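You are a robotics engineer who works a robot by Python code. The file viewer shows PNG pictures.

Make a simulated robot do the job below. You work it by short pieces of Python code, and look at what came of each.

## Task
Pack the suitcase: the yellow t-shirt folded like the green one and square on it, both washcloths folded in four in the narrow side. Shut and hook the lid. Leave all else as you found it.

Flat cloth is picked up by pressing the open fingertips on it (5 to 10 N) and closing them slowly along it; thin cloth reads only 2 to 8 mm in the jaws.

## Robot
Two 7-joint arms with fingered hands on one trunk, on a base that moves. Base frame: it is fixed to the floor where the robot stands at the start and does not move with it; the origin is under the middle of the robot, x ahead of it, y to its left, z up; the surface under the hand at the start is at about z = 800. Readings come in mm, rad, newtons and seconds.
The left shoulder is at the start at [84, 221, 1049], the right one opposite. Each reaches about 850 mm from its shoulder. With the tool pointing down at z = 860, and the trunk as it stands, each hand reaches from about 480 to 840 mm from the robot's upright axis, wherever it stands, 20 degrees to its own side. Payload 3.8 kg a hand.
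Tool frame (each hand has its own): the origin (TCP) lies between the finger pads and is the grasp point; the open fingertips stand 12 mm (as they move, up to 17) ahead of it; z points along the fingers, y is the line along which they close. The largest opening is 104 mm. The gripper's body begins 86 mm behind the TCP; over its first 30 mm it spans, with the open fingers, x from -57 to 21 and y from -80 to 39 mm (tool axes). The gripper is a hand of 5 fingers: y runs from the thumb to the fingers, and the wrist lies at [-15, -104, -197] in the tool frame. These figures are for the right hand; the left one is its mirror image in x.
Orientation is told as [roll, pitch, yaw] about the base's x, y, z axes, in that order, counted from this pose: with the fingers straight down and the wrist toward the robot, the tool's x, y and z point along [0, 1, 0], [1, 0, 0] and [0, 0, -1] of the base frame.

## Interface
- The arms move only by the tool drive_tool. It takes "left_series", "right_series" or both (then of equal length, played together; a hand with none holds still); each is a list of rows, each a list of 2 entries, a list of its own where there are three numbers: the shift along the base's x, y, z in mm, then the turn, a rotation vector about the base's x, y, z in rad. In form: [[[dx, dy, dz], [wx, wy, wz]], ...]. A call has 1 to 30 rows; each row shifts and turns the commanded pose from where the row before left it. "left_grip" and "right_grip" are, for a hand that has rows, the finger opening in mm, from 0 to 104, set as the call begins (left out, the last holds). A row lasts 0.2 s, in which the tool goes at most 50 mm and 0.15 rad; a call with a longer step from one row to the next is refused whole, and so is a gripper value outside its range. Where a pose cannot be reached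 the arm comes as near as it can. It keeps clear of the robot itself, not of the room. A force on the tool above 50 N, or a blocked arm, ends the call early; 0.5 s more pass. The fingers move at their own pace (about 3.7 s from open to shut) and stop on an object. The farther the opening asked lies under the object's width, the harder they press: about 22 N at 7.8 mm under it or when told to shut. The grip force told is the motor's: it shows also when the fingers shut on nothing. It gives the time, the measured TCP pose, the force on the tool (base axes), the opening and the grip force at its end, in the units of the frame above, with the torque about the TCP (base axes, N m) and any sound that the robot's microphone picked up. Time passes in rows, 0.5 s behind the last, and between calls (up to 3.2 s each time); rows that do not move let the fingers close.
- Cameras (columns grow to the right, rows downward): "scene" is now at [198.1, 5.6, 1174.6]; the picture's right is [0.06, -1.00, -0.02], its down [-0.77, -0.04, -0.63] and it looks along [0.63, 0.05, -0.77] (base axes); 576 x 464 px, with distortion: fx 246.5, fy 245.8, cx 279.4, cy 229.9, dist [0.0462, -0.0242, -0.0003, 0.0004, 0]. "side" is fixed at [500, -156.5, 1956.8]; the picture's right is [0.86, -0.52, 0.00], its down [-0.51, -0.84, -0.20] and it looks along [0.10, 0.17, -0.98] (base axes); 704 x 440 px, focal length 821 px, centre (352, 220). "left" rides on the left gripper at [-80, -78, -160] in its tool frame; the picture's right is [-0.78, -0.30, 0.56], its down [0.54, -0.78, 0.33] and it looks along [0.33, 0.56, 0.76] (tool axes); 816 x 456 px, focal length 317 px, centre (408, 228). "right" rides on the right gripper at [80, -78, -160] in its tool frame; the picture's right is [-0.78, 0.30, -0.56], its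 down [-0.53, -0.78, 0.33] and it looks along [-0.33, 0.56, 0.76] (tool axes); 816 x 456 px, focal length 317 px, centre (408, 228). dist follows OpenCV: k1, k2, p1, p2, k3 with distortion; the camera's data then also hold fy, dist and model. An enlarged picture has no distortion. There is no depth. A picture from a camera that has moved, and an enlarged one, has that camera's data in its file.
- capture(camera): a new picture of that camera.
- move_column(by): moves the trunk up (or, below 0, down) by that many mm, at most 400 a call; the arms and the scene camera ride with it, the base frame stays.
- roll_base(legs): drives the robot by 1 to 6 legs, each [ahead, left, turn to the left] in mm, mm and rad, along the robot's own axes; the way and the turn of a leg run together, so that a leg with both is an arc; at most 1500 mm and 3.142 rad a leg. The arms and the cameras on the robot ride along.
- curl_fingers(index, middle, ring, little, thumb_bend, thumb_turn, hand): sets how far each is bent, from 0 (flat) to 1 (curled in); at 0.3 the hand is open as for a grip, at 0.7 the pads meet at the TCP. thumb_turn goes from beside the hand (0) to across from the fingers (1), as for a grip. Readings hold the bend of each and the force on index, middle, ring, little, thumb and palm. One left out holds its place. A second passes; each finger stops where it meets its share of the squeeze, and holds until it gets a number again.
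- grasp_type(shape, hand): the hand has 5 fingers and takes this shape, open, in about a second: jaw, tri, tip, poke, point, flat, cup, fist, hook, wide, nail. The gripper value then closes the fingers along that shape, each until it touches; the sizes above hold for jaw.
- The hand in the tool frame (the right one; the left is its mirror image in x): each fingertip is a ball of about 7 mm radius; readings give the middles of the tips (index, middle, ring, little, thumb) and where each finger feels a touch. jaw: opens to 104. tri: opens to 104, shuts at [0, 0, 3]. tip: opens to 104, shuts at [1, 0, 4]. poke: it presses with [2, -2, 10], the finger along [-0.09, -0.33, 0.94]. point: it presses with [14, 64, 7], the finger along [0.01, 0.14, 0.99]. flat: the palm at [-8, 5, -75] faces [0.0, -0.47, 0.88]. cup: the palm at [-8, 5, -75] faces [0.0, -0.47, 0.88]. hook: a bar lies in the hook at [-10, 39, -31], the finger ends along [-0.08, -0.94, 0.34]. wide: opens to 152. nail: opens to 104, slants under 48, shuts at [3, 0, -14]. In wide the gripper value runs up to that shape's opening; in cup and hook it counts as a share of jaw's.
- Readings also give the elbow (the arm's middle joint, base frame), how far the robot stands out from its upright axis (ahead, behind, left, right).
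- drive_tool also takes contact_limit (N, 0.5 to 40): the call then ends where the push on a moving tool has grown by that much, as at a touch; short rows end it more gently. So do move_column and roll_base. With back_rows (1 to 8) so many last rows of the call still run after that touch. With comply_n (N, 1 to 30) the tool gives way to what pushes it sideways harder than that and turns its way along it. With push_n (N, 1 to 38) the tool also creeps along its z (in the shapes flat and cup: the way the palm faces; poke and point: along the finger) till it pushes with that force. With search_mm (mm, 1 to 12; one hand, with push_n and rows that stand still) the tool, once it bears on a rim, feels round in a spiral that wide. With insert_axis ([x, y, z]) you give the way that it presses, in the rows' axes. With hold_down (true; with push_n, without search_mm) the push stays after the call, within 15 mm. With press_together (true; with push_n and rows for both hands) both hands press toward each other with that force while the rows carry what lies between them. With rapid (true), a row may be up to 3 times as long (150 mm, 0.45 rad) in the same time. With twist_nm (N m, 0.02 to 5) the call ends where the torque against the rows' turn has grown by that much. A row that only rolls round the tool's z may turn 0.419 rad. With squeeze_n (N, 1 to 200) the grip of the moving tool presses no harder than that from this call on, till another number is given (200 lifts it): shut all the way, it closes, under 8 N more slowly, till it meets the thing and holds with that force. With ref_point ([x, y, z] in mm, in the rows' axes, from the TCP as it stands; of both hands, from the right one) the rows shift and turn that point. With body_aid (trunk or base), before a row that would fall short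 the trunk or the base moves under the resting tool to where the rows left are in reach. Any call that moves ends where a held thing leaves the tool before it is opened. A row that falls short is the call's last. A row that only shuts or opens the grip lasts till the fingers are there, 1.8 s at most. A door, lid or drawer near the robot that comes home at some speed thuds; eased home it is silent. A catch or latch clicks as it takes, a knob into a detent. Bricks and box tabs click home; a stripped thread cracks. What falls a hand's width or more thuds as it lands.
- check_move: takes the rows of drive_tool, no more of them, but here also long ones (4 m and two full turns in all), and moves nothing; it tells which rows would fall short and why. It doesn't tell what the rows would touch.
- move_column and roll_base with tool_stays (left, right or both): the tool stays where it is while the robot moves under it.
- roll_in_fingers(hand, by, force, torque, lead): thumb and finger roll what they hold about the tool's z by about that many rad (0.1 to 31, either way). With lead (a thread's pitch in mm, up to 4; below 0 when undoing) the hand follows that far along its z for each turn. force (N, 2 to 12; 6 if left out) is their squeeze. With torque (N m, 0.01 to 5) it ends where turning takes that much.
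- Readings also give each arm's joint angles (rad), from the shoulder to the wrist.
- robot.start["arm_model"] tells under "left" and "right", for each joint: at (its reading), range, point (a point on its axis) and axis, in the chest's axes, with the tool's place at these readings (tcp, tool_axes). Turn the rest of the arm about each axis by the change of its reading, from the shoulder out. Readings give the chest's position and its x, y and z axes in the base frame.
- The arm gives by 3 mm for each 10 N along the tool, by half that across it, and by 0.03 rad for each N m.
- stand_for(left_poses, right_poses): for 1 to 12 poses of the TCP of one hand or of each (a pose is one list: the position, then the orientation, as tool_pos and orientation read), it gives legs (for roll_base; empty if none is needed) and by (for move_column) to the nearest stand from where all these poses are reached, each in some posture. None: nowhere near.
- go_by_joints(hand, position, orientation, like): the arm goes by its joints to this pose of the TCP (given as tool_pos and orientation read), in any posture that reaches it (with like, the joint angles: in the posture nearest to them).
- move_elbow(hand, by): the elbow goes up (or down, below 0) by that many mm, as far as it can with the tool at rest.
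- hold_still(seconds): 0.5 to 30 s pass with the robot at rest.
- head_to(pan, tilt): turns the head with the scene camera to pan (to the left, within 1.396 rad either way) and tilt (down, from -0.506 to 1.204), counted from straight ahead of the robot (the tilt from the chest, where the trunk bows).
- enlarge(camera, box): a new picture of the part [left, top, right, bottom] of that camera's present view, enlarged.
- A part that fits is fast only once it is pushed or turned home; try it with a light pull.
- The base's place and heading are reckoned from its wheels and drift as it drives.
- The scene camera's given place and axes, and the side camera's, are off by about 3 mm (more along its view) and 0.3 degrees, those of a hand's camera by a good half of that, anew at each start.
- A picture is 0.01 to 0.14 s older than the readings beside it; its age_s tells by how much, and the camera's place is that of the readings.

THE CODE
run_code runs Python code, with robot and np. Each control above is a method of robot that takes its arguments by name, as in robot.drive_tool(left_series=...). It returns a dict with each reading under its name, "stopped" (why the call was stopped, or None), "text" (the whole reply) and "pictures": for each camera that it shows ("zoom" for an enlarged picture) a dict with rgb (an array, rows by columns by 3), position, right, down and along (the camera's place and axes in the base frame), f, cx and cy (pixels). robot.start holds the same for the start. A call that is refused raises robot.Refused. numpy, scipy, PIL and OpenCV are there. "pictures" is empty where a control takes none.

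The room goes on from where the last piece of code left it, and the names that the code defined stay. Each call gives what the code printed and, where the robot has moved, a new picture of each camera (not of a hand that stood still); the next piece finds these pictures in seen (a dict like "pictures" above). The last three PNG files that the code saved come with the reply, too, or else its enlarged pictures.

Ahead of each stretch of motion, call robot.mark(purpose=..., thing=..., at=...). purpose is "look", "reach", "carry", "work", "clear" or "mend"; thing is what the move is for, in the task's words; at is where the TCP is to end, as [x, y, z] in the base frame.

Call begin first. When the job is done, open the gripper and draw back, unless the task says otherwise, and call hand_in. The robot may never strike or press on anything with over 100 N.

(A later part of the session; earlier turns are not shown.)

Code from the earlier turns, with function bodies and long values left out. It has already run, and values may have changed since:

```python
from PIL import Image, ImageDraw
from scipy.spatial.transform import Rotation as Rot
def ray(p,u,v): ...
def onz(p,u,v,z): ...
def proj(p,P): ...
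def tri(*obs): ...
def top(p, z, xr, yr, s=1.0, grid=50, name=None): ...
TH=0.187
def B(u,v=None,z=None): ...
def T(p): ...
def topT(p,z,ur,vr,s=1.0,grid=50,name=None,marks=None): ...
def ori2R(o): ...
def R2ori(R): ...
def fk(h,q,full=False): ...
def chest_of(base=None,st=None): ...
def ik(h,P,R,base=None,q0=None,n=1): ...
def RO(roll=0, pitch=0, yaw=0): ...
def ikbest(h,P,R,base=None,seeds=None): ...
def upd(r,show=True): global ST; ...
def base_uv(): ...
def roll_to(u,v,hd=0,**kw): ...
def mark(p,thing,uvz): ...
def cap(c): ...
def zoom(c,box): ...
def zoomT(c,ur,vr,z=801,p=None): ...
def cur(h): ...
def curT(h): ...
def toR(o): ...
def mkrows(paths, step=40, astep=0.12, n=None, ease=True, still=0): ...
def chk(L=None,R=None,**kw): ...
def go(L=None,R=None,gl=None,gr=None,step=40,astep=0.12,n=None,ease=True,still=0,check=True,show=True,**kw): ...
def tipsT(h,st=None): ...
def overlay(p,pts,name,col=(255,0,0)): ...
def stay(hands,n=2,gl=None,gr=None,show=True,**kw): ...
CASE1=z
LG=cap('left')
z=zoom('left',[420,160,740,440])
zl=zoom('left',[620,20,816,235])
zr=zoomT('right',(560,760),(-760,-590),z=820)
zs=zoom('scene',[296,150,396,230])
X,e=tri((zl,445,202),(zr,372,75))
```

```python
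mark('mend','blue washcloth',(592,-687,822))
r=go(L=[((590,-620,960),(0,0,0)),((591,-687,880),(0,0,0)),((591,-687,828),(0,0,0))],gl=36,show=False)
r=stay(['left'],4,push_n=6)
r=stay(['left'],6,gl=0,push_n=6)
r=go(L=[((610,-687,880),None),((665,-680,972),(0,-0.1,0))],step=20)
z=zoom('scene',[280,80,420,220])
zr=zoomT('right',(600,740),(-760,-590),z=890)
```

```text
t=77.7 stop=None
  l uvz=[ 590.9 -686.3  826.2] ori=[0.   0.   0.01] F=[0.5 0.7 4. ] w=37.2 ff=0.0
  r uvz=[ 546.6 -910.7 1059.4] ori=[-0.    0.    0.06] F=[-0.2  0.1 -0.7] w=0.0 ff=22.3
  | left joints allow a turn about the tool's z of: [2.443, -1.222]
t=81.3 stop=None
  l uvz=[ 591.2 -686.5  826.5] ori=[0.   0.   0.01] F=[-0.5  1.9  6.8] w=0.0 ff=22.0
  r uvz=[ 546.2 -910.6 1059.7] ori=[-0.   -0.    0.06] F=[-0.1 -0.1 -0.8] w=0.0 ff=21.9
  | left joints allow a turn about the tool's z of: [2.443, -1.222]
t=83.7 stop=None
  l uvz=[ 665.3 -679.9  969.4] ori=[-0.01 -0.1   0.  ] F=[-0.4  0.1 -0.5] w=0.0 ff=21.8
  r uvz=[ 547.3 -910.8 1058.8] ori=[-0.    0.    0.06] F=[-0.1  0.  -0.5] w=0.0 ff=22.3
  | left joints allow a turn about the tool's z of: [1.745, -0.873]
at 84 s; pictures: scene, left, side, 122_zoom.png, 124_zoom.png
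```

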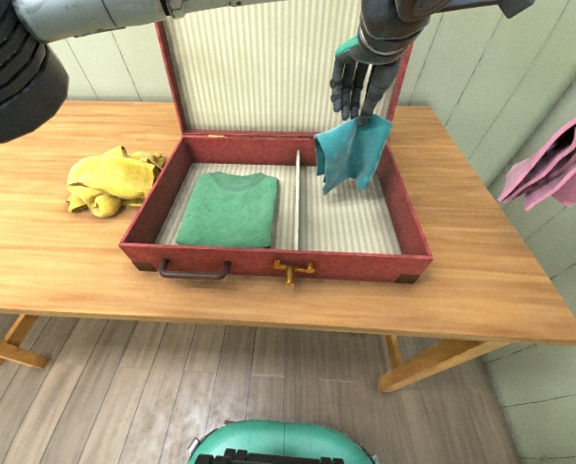

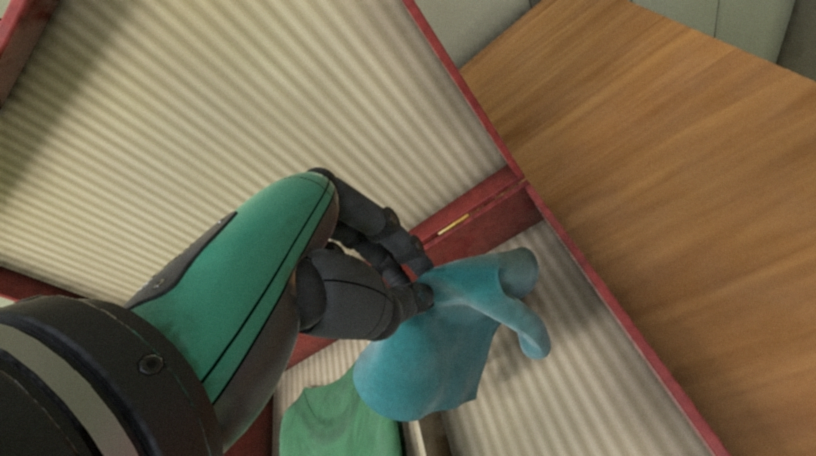

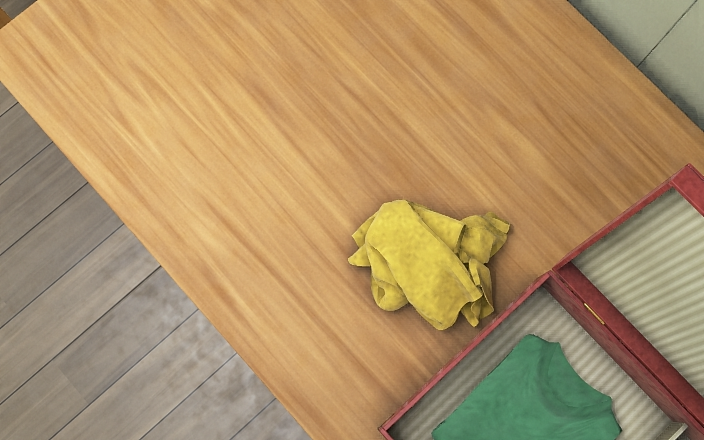

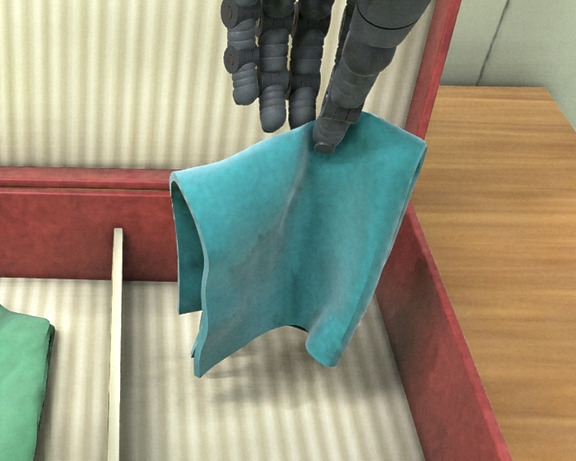

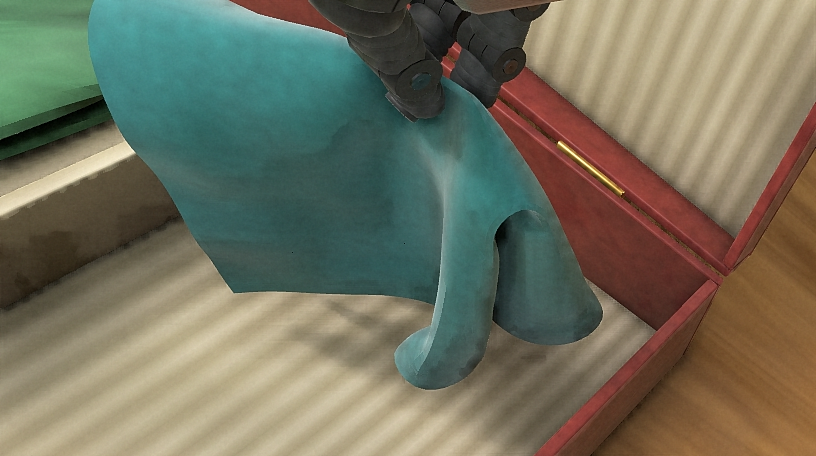

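```python
lc=seen['left']
for n,o in dict(rightlobe=[(z,330,366),(zr,425,388),(lc,540,357)],leftcorner=[(z,197,376),(zr,233,292),(lc,475,400)],lobetip=[(z,308,345),(zr,396,355),(lc,521,345)]).items():
    X,e=tri(*o); print(n,T(X).round(1),e)
X,e=tri((zr,598,320),(lc,533,255)); print('far lobe',T(X).round(1),e)
X,e=tri((z,180,313),(zr,233,292)); print('far left',T(X).round(1),e)
```

```text
rightlobe [ 630.5 -705.2  836.6] [0.3, 2.5, 2.5]
leftcorner [ 623.3 -628.8  827.8] [4.6, 0.6, 4.1]
lobetip [ 639.  -692.6  843.1] [2.3, 5.1, 3.8]
far lobe [ 697.2 -742.2  864.8] [1.0, 1.0]
far left [ 626.2 -625.2  857.4] [20.8, 20.8]
at 84 s; pictures: none, as the robot has not moved
```

```python
r=go(L=[((720,-700,968),(0,-0.15,0.2)),((748,-708,955),(0,-0.2,0.3)),((744,-700,938),(0,-0.2,0.3)),((728,-682,926),(0,-0.22,0.25)),((705,-674,915),(0,-0.25,0.15))],step=14)
z=zoom('scene',[280,100,420,220])
zr=zoomT('right',(620,760),(-760,-590),z=850)
```

```text
t=90.7 stop=None
  l uvz=[ 705.  -674.5  915.1] ori=[ 0.   -0.25  0.15] F=[ 0.   0.6 -0.3] w=0.0 ff=21.9
  r uvz=[ 547.1 -910.9 1059. ] ori=[-0.    0.    0.06] F=[-0.2 -0.2 -0.4] w=0.0 ff=21.7
  | left joints allow a turn about the tool's z of: [1.92, -0.698]
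at 91 s; pictures: scene, left, side, 128_zoom.png, 130_zoom.png
```

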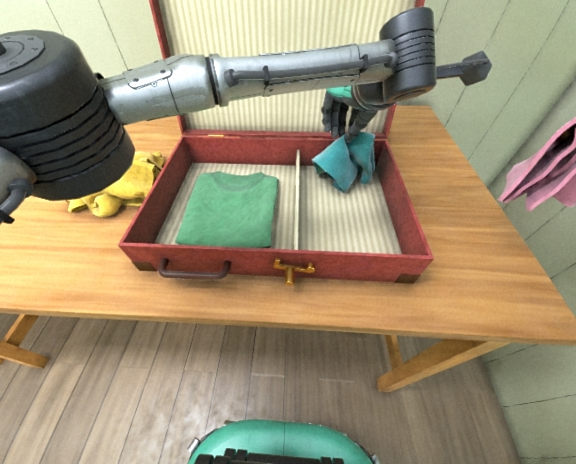

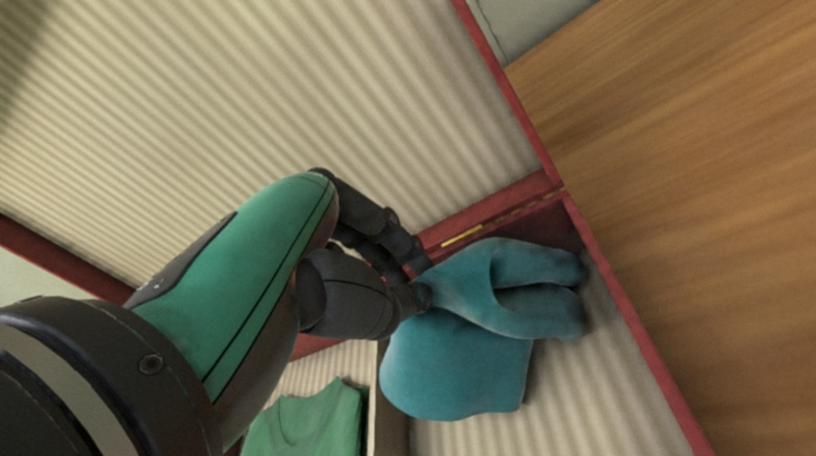

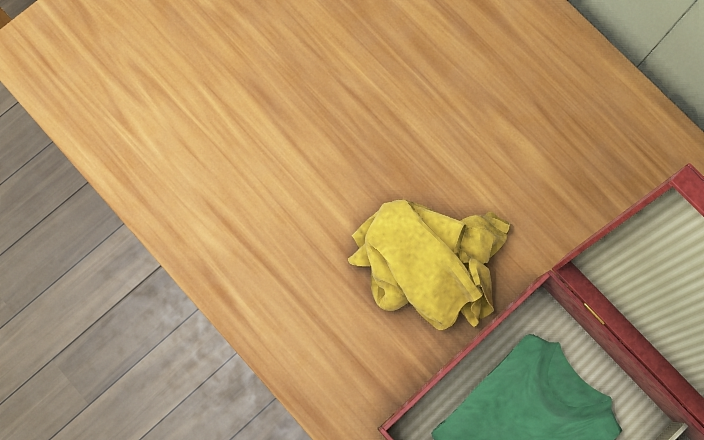

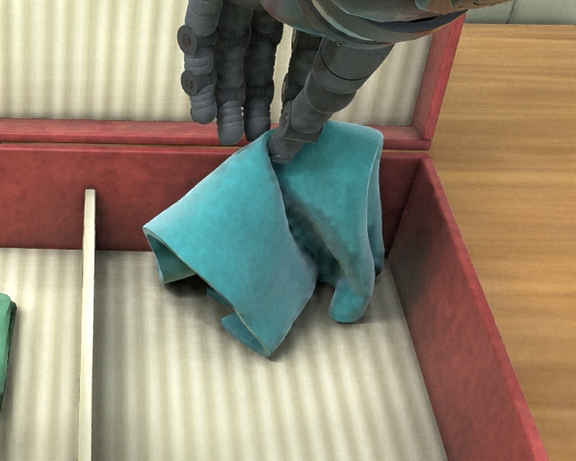

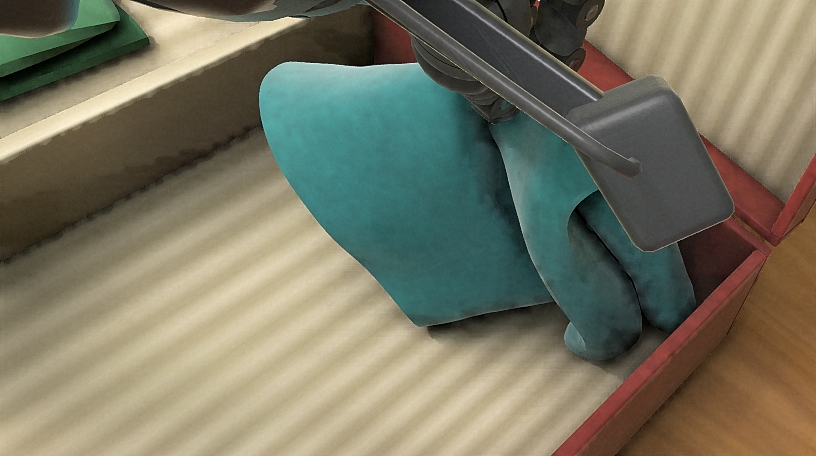

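```python
r=go(L=[((725,-686,952),(0,-0.2,0.0)),((715,-688,940),(0,-0.2,-0.05)),((680,-688,925),(0,-0.25,-0.05)),((630,-688,905),(0,-0.3,-0.05))],step=16)
z=zoom('scene',[280,120,420,240])
zr=zoomT('right',(600,760),(-760,-590),z=830)
```

```text
t=93.5 stop=None
  l uvz=[ 629.5 -687.4  905.6] ori=[-0.   -0.3  -0.05] F=[ 0.1  0.4 -0.1] w=0.0 ff=21.6
  r uvz=[ 546.9 -911.  1059.1] ori=[-0.    0.    0.06] F=[-0.5 -0.1 -0.5] w=0.0 ff=21.9
  | left joints allow a turn about the tool's z of: [2.618, -1.396]
at 94 s; pictures: scene, left, side, 134_zoom.png, 136_zoom.png
```

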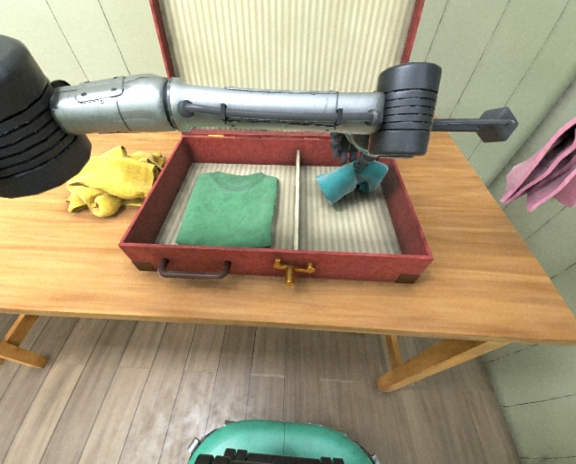

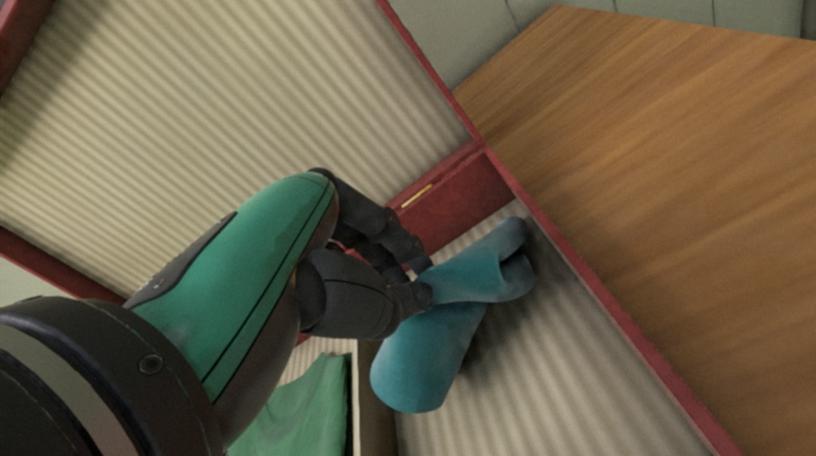

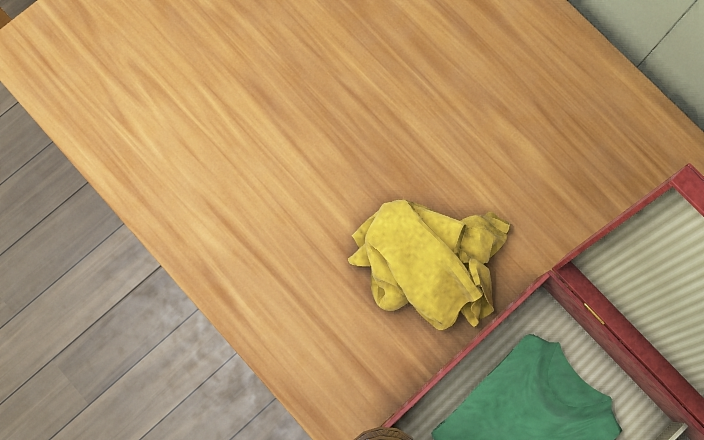

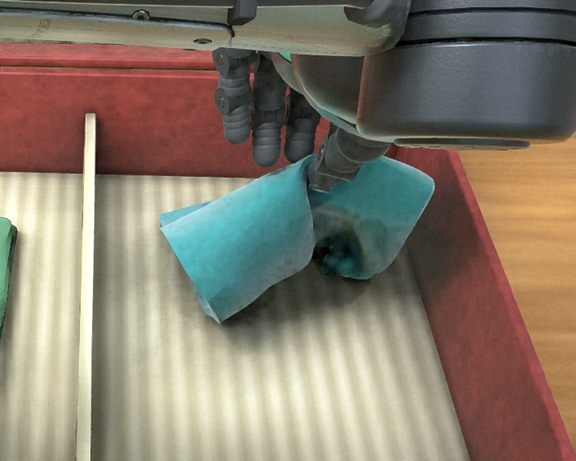

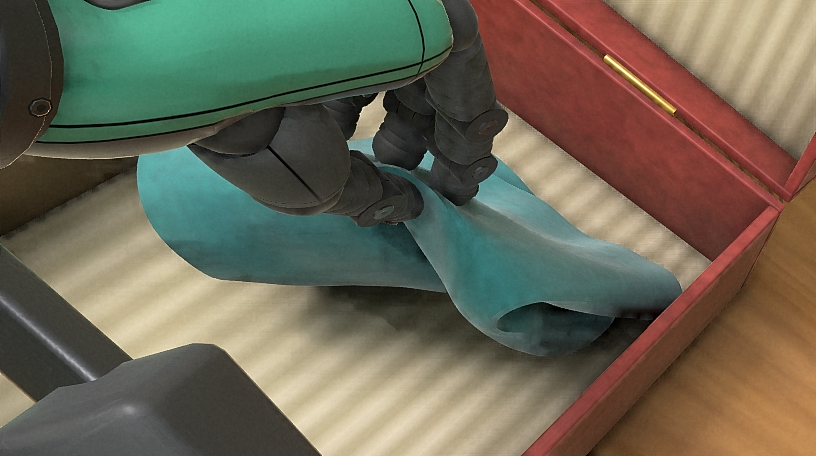

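```python
sc=seen['scene']
print([T(onz(sc,a,b,800)).round(0) for a,b in ((430,106),(500,205),(572,312))])
def reach(h,uvz,o,base=None):
    b=None if base is None else (*B(base[0],base[1],0)[:2],TH,*base[2:3])
    q,ep,er=ik(h,B(uvz),toR(o),b); return round(ep+er*200,1)
for base in ((70,-760),(85,-780),(60,-720)):
    print(base)
    for nm,u,v,z,p in (('blue pick',500,-890,815,0),('pink pick',760,-890,815,0),('blue start',745,-665,945,-0.1),('blue end',610,-665,860,-0.3),('pink start',465,-665,945,0.15),('pink end',600,-665,860,0.3),('carry',520,-850,1030,0)):
        print('  ',nm,reach('left',(u,v+55,z),(0,p,-0.6),base),reach('right',(u,v-55,z),(0,p,0.6),base))
# self-clearance of the two hands, tested in the air where the robot stands now
for sp,yaw in ((110,0.6),(105,0.6),(100,0.6),(110,0.5),(100,0.5),(110,0.75)):
    print(sp,yaw,end=' '); 
    rows={}
    for h,s in (('left',1),('right',-1)):
        p,R=cur(h); rows[h+'_series']=[[(B(600,-620+s*sp/2,1000)-p).tolist(),Rot.from_matrix(RO(0,0,-s*yaw)@R.T).as_rotvec().tolist()]]
    print([l for l in robot.check_move(**rows)['text'].split('\n') if 'fingertips' not in l])
```

```text
[array([1087., -988.,  800.]), array([ 642., -992.,  800.]), array([ 415., -991.,  800.])]
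(70, -760)
   blue pick 0.0 0.0
   pink pick 0.2 0.2
   blue start 0.0 0.1
   blue end 0.1 0.0
   pink start 0.0 0.0
   pink end 0.3 0.0
   carry 0.0 0.3
(85, -780)
   blue pick 0.0 0.4
   pink pick 0.1 0.1
   blue start 0.0 0.1
   blue end 0.0 0.1
   pink start 0.0 0.1
   pink end 0.0 0.0
   carry 0.0 0.0
(60, -720)
   blue pick 0.2 0.1
   pink pick 0.1 0.2
   blue start 0.1 0.0
   blue end 0.1 0.0
   pink start 0.0 0.2
   pink end 0.1 0.1
   carry 0.1 0.0
110 0.6 ['every row is in reach']
105 0.6 ['every row is in reach']
100 0.6 ['every row is in reach']
110 0.5 ['every row is in reach']
100 0.5 ['every row is in reach']
110 0.75 ['every row is in reach']
at 95 s; pictures: scene, side
```

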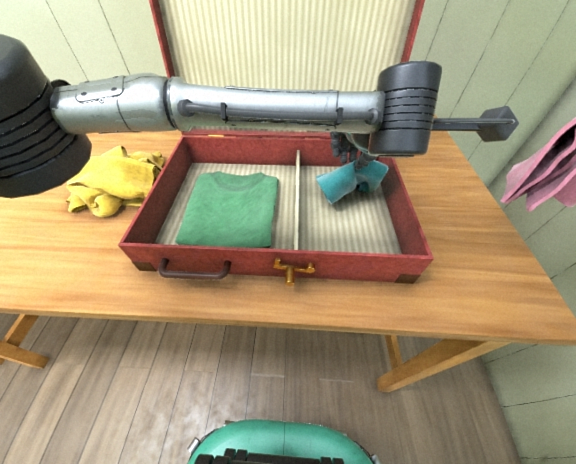

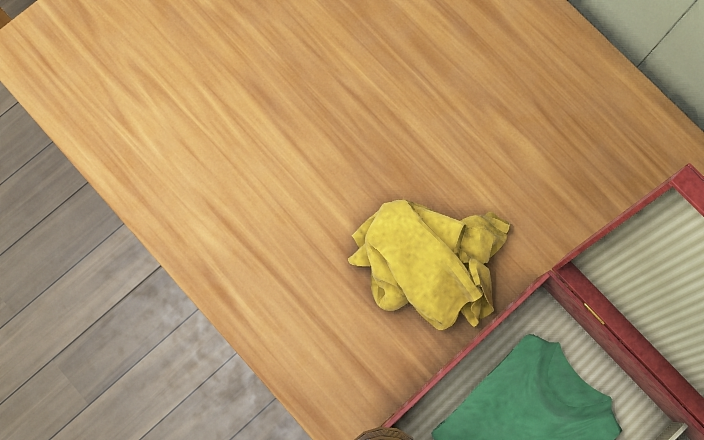

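```python
def selfchk(sp,yaw,roll=0,u=600,v=-620,z=1000):
    rows={}
    for h,s in (('left',1),('right',-1)):
        p,R=cur(h); rows[h+'_series']=[[(B(u,v+s*sp/2,z)-p).tolist(),Rot.from_matrix(RO(-s*roll,0,-s*yaw)@R.T).as_rotvec().tolist()]]
    print(sp,yaw,roll,[l for l in robot.check_move(**rows)['text'].split('\n') if 'fingertips' not in l])
for a in ((100,0),(160,0),(190,0),(40,0.6),(80,0.6),(90,0.6),(100,0.35)): selfchk(*a)
```

```text
100 0 0 ['every row is in reach']
160 0 0 ['every row is in reach']
190 0 0 ['every row is in reach']
40 0.6 0 ['every row is in reach']
80 0.6 0 ['every row is in reach']
90 0.6 0 ['every row is in reach']
100 0.35 0 ['every row is in reach']
at 95 s; pictures: scene, side
```

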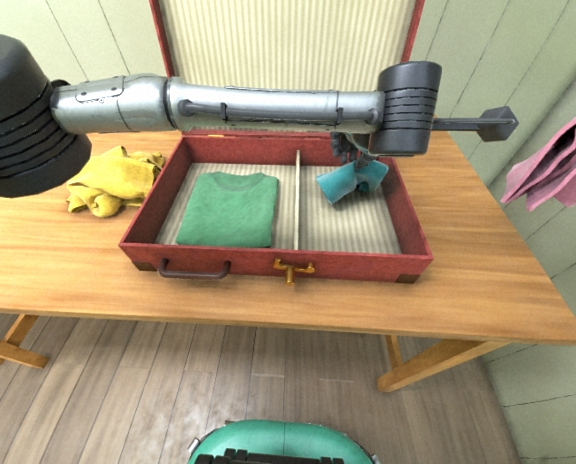

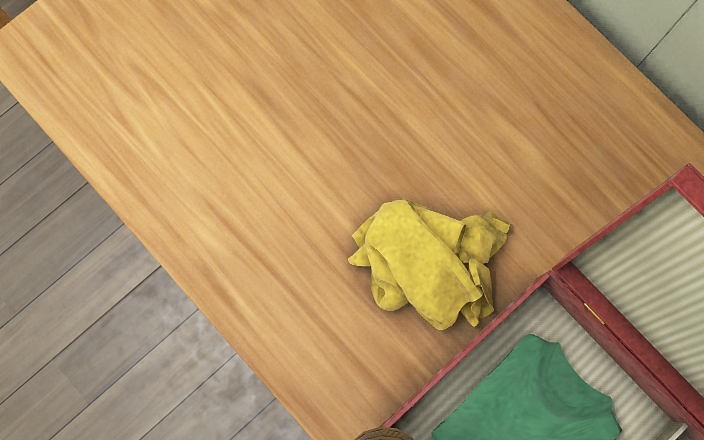

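```python
print([T(onz(sc,a,b,0)).round(0) for a,b in ((484,352),(500,395),(520,455))])
mark('mend','washcloths',(770,-905,822))
Lw=[((630,-680,980),(0,-0.15,0)),((620,-640,1030),(0,-0.05,0)),((600,-620,1030),(0,0,0)),((585,-620,1030),(0,0,0)),((580,-620,1030),(0,0,0))]
Rw=[((545,-905,990),(0,0.05,0)),((565,-905,940),(0,0.1,0)),((630,-905,900),(0,0.15,0)),((700,-905,855),(0,0.2,0)),((765,-905,822),(0,0.25,0))]
r=go(L=Lw,R=Rw,step=22)
```

```text
[array([  577., -1401.,     0.]), array([  421., -1395.,     0.]), array([  238., -1386.,     0.])]
t=99.0 stop=None
  l uvz=[ 580.5 -620.5 1030.4] ori=[0.   0.01 0.  ] F=[-0.1  0.4 -0.5] w=0.0 ff=21.8
  r uvz=[ 764.6 -904.6  823.2] ori=[0.   0.24 0.  ] F=[-1.3  0.2  1.3] w=0.0 ff=21.8
  | left joints allow a turn about the tool's z of: [2.443, -1.571]
  | right joints allow a turn about the tool's z of: [1.047, -0.349]
at 99 s; pictures: scene, right, left, side
```

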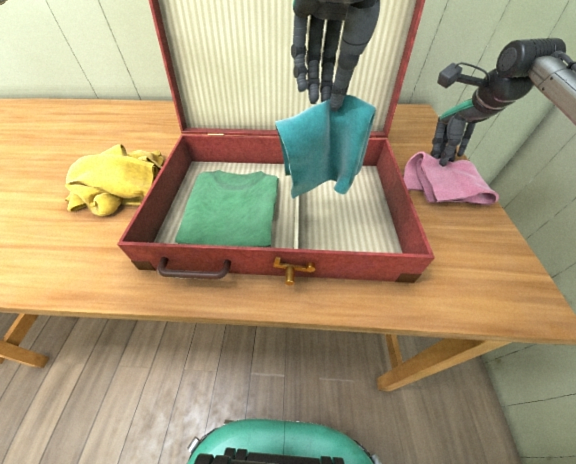

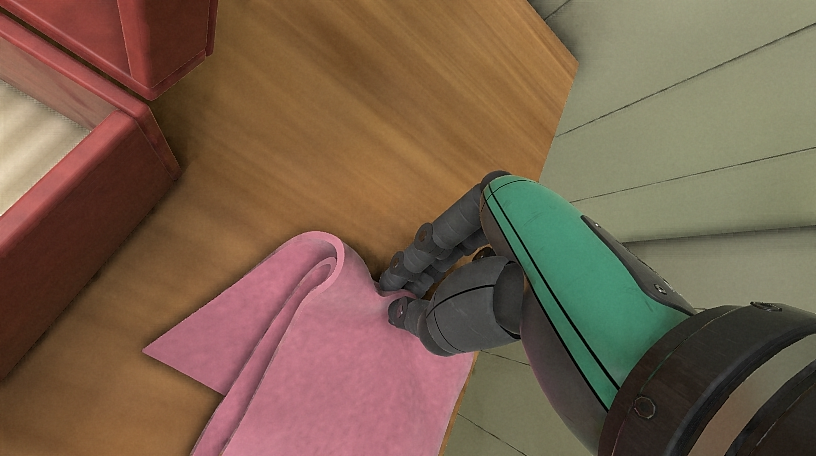

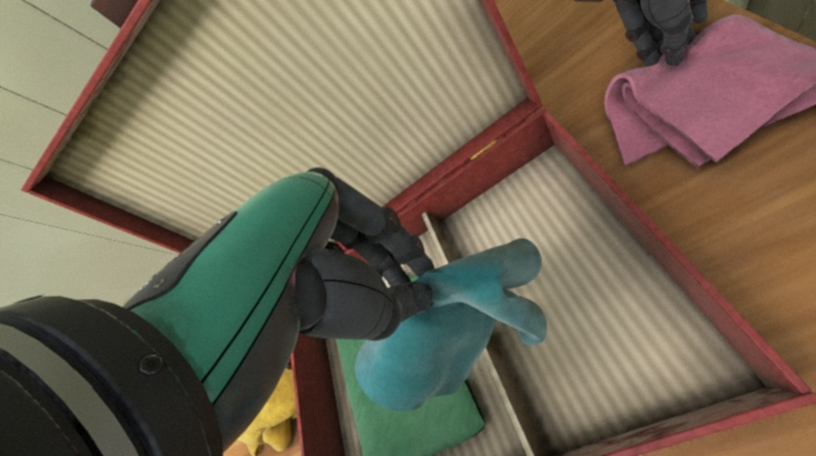

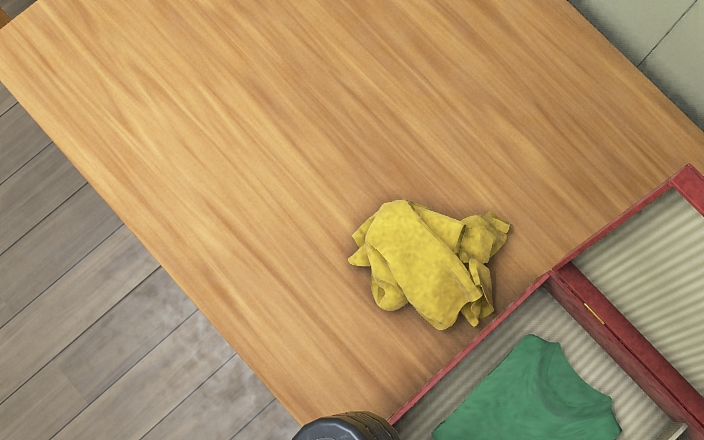

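```python
zs=zoomT('scene',(600,820),(-1010,-770),z=810)
zl=zoom('left',[590,0,816,180])
topT(zs,810,(560,840),(-1020,-760),3,name='a.png'); topT(zl,810,(560,840),(-1020,-760),3,name='b.png'); Image.fromarray(zl['rgb']).save('c.png')
```

```text
at 100 s; pictures: a.png, b.png, c.png
```

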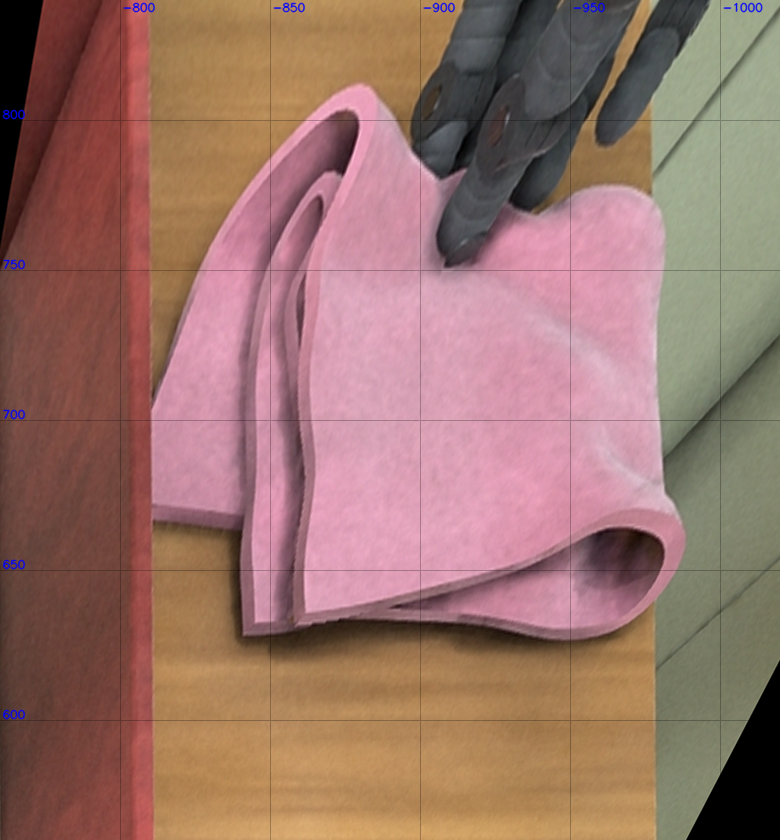

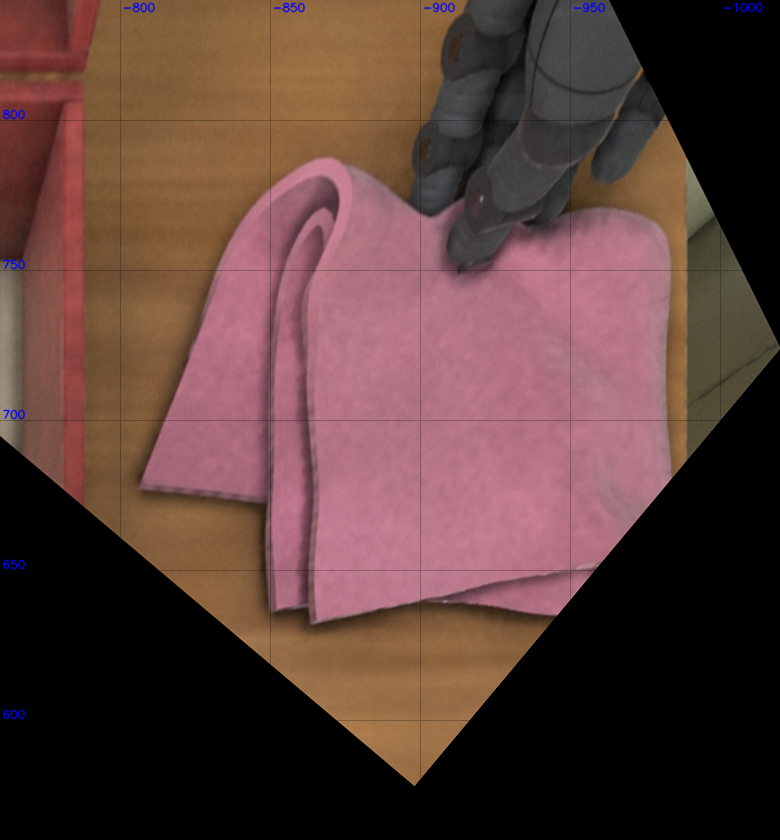

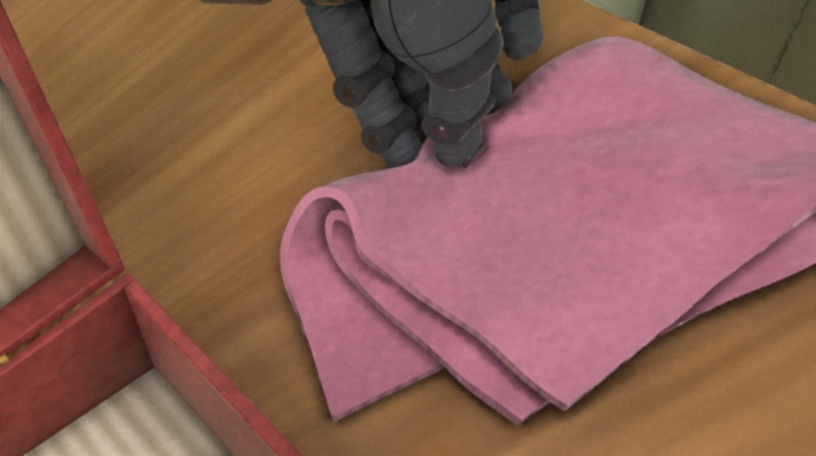

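```python
r=go(R=[((768,-905,824),None)],gr=26,n=5,ease=False,show=False)
r=go(R=[((775,-905,865),(0,0.2,0)),((700,-890,960),(0,0,0.3)),((560,-890,1000),(0,0,0.5))],gr=32,show=False)
r=roll_to(65,-745)
zs=zoomT('scene',(600,820),(-1010,-770),z=810)
topT(zs,810,(560,840),(-1020,-760),3,name='a.png');
```

```text
t=106.4 stop=None
  l uvz=[ 597.8 -793.6 1030.4] ori=[ 0.    0.01 -0.01] F=[-0.2  0.6 -0.3] w=0.0 ff=22.1
  r uvz=[  575.9 -1063.   1000.4] ori=[-0.   -0.01  0.49] F=[-0.3  0.4  0. ] w=32.1 ff=0.0
base (array([  62.2, -746.3]), -0.005)
at 106 s; pictures: scene, right, left, side, a.png
```

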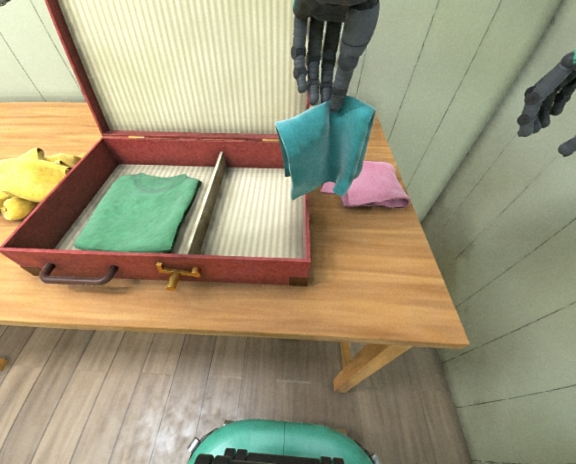

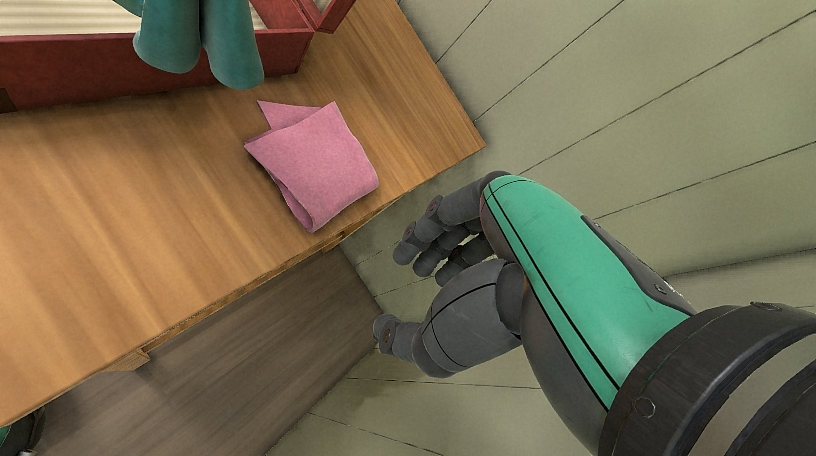

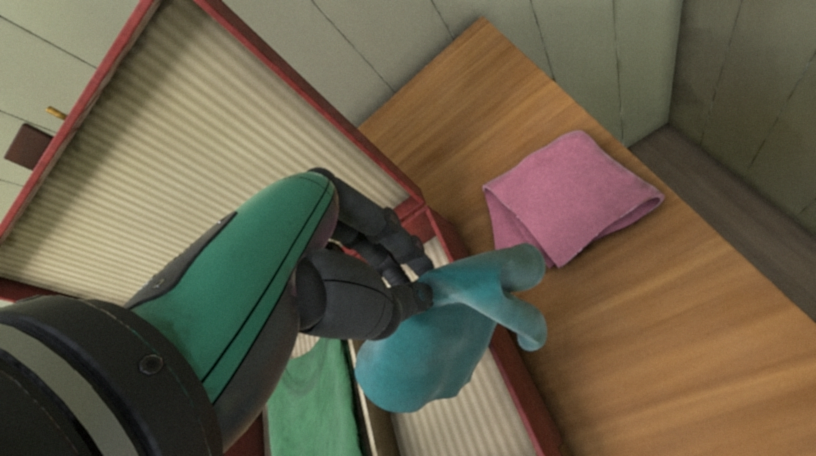

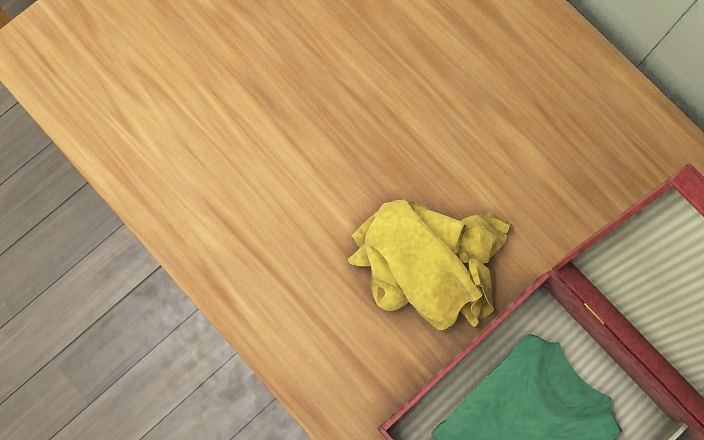

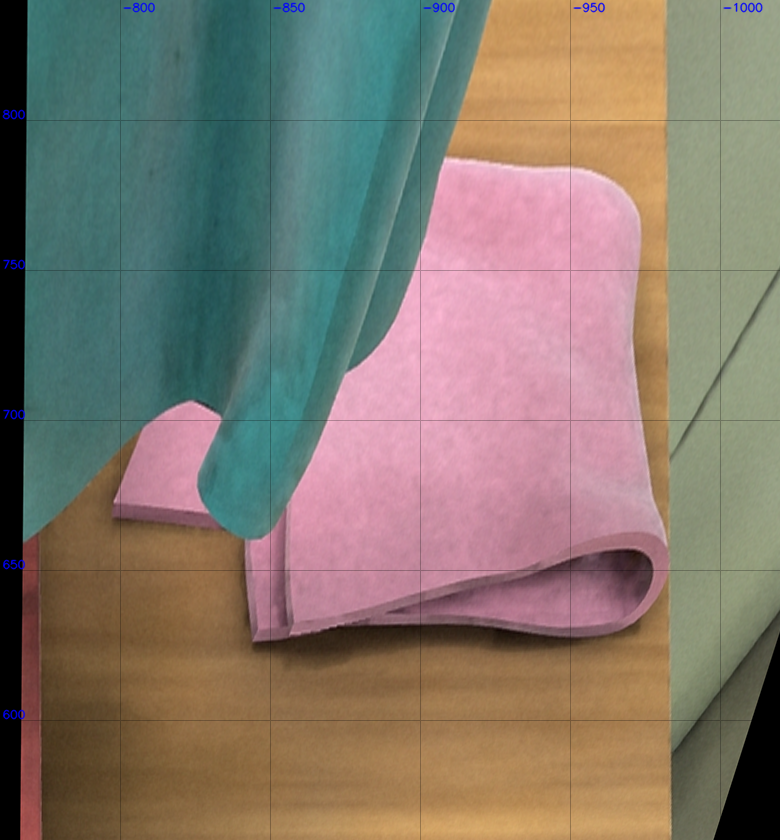

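```python
mark('mend','blue washcloth',(483,-905,824))
r=go(L=[((612,-895,1005),(0,-0.05,0)),((615,-905,958),(0,-0.1,0)),((597,-905,930),(0,-0.15,0)),((565,-905,900),(0,-0.2,0)),((525,-905,878),(0,-0.25,0)),((497,-905,852),(0,-0.3,0)),((483,-905,822),(0,-0.3,0))],step=20)
r=go(L=[((480,-905,825),None)],gl=26,n=5,ease=False,show=False)
r=go(L=[((472,-900,860),(0,-0.25,-0.05)),((480,-835,890),(0,0,-0.62))],gl=30)
zs=zoomT('scene',(430,660),(-1000,-800),z=810)
topT(zs,812,(420,700),(-1020,-760),3,name='a.png');
```

```text
t=110.7 stop=None
  l uvz=[ 483.4 -905.8  824.7] ori=[-0.  -0.3  0. ] F=[0.8 1.3 8.3] w=0.0 ff=22.4
  r uvz=[  575.8 -1063.2  1000.2] ori=[-0.   -0.01  0.49] F=[-0.2  0.1 -0.4] w=32.1 ff=0.1
  | left joints allow a turn about the tool's z of: [3.84, -0.873]
t=116.3 stop=None
  l uvz=[ 479.1 -834.8  888.2] ori=[ 0.    0.   -0.62] F=[-0.2  0.4 -0.3] w=27.6 ff=0.0
  r uvz=[  575.9 -1063.5  1000.1] ori=[-0.   -0.01  0.49] F=[-0.4  0.3 -0.4] w=32.1 ff=0.1
  | left joints allow a turn about the tool's z of: [3.665, -2.443]
at 116 s; pictures: scene, left, side, a.png
```

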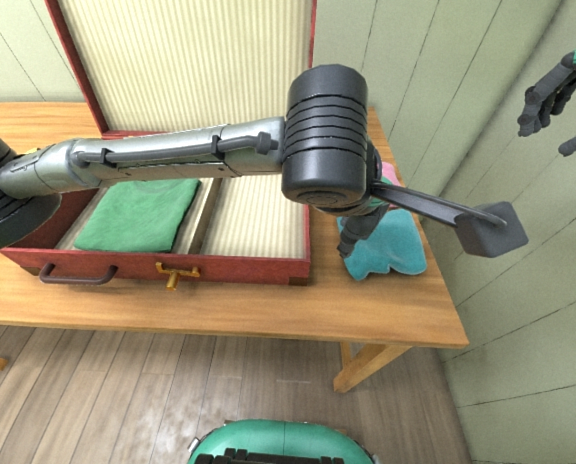

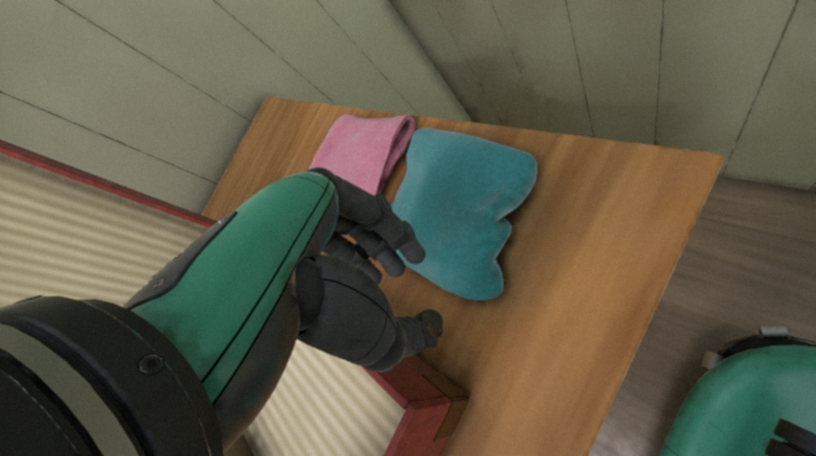

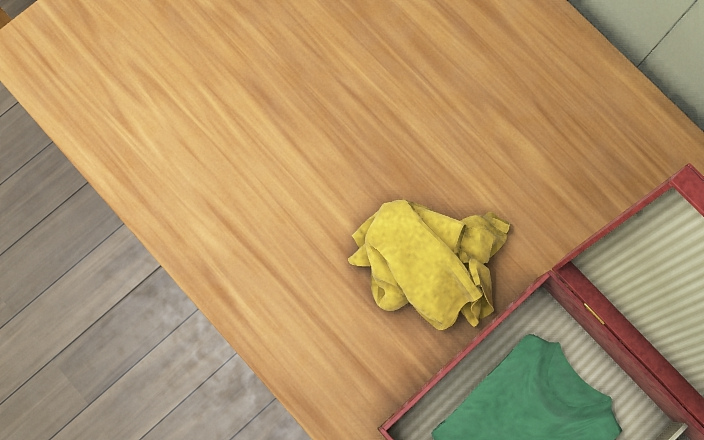

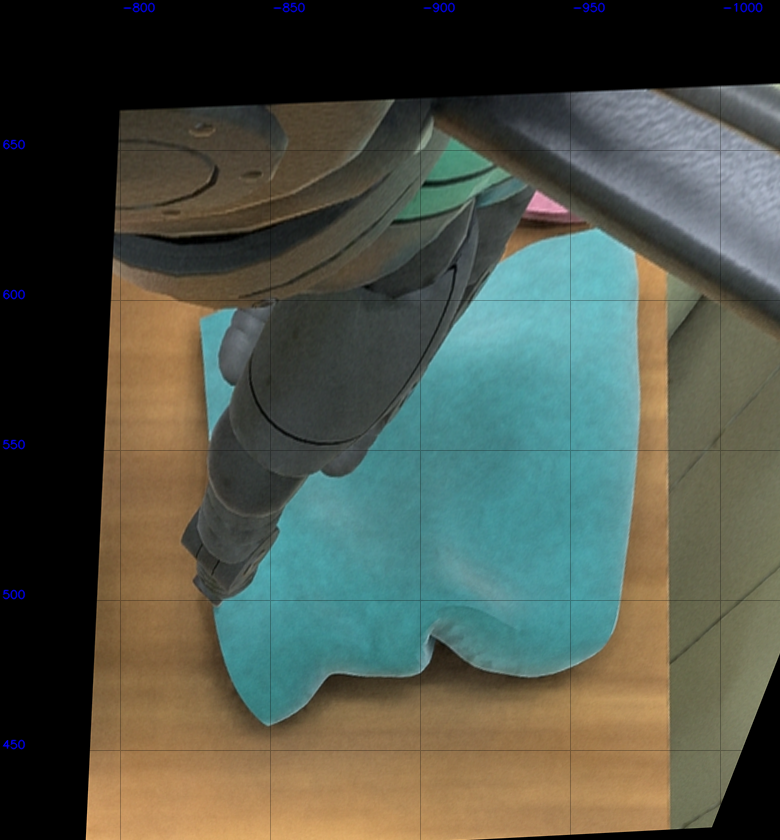

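```python
zl=zoom('left',[370,100,570,320]); rc=cap('right')
topT(zl,815,(420,700),(-1020,-760),2.5,name='a.png'); 
zr=zoomT('right',(440,640),(-990,-810),z=812,p=rc)
topT(zr,815,(420,700),(-1020,-760),2.5,name='b.png'); Image.fromarray(zr['rgb']).save('c.png')
```

```text
at 116 s; pictures: a.png, b.png, c.png
```

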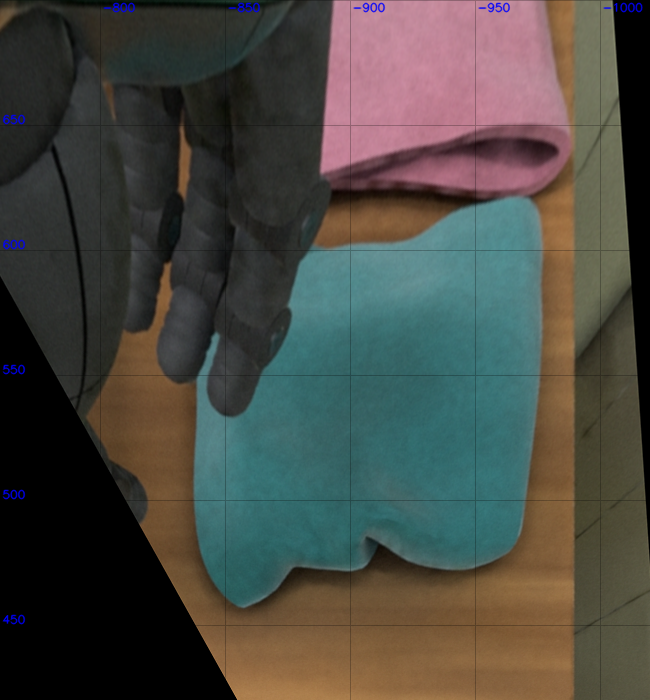

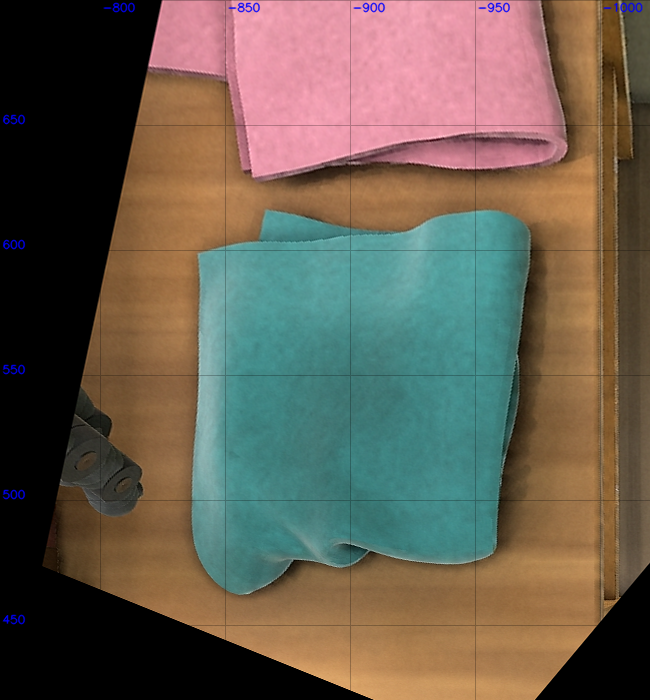

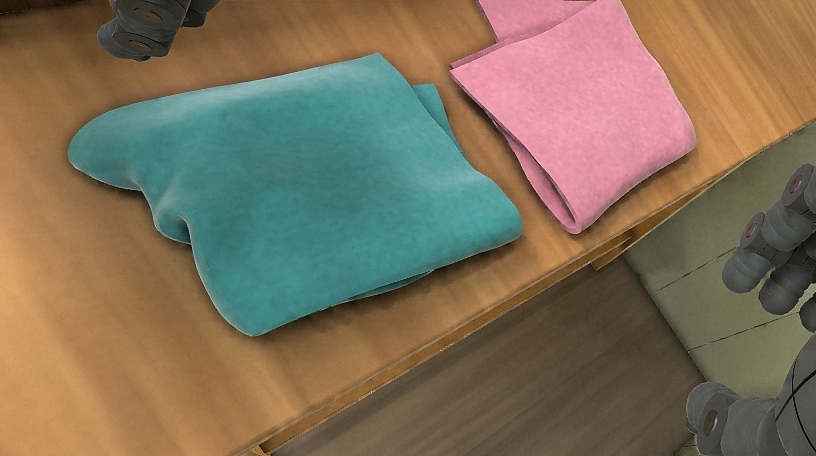

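```python
mark('mend','blue washcloth',(484,-952,820))
r=go(L=[((475,-842,875),(0,0,-0.58)),((472,-851,850),(0,0,-0.58))],R=[((500,-985,900),(0,0,0.8)),((484,-952,850),(0,0,0.82))],gl=32,gr=32,step=30)
zs=zoom('scene',[300,130,576,350])
```

```text
t=118.7 stop=None
  l uvz=[ 471.9 -851.7  850.3] ori=[-0.    0.01 -0.58] F=[-0.1  0.1  0.2] w=29.3 ff=0.0
  r uvz=[ 483.8 -951.6  850.1] ori=[0.   0.   0.82] F=[-0.4  0.2 -0.5] w=32.1 ff=0.0
  | left joints allow a turn about the tool's z of: [3.84, -1.92]
  | right joints allow a turn about the tool's z of: [0.349, -3.316]
at 119 s; pictures: scene, right, left, side, 181_zoom.png
```

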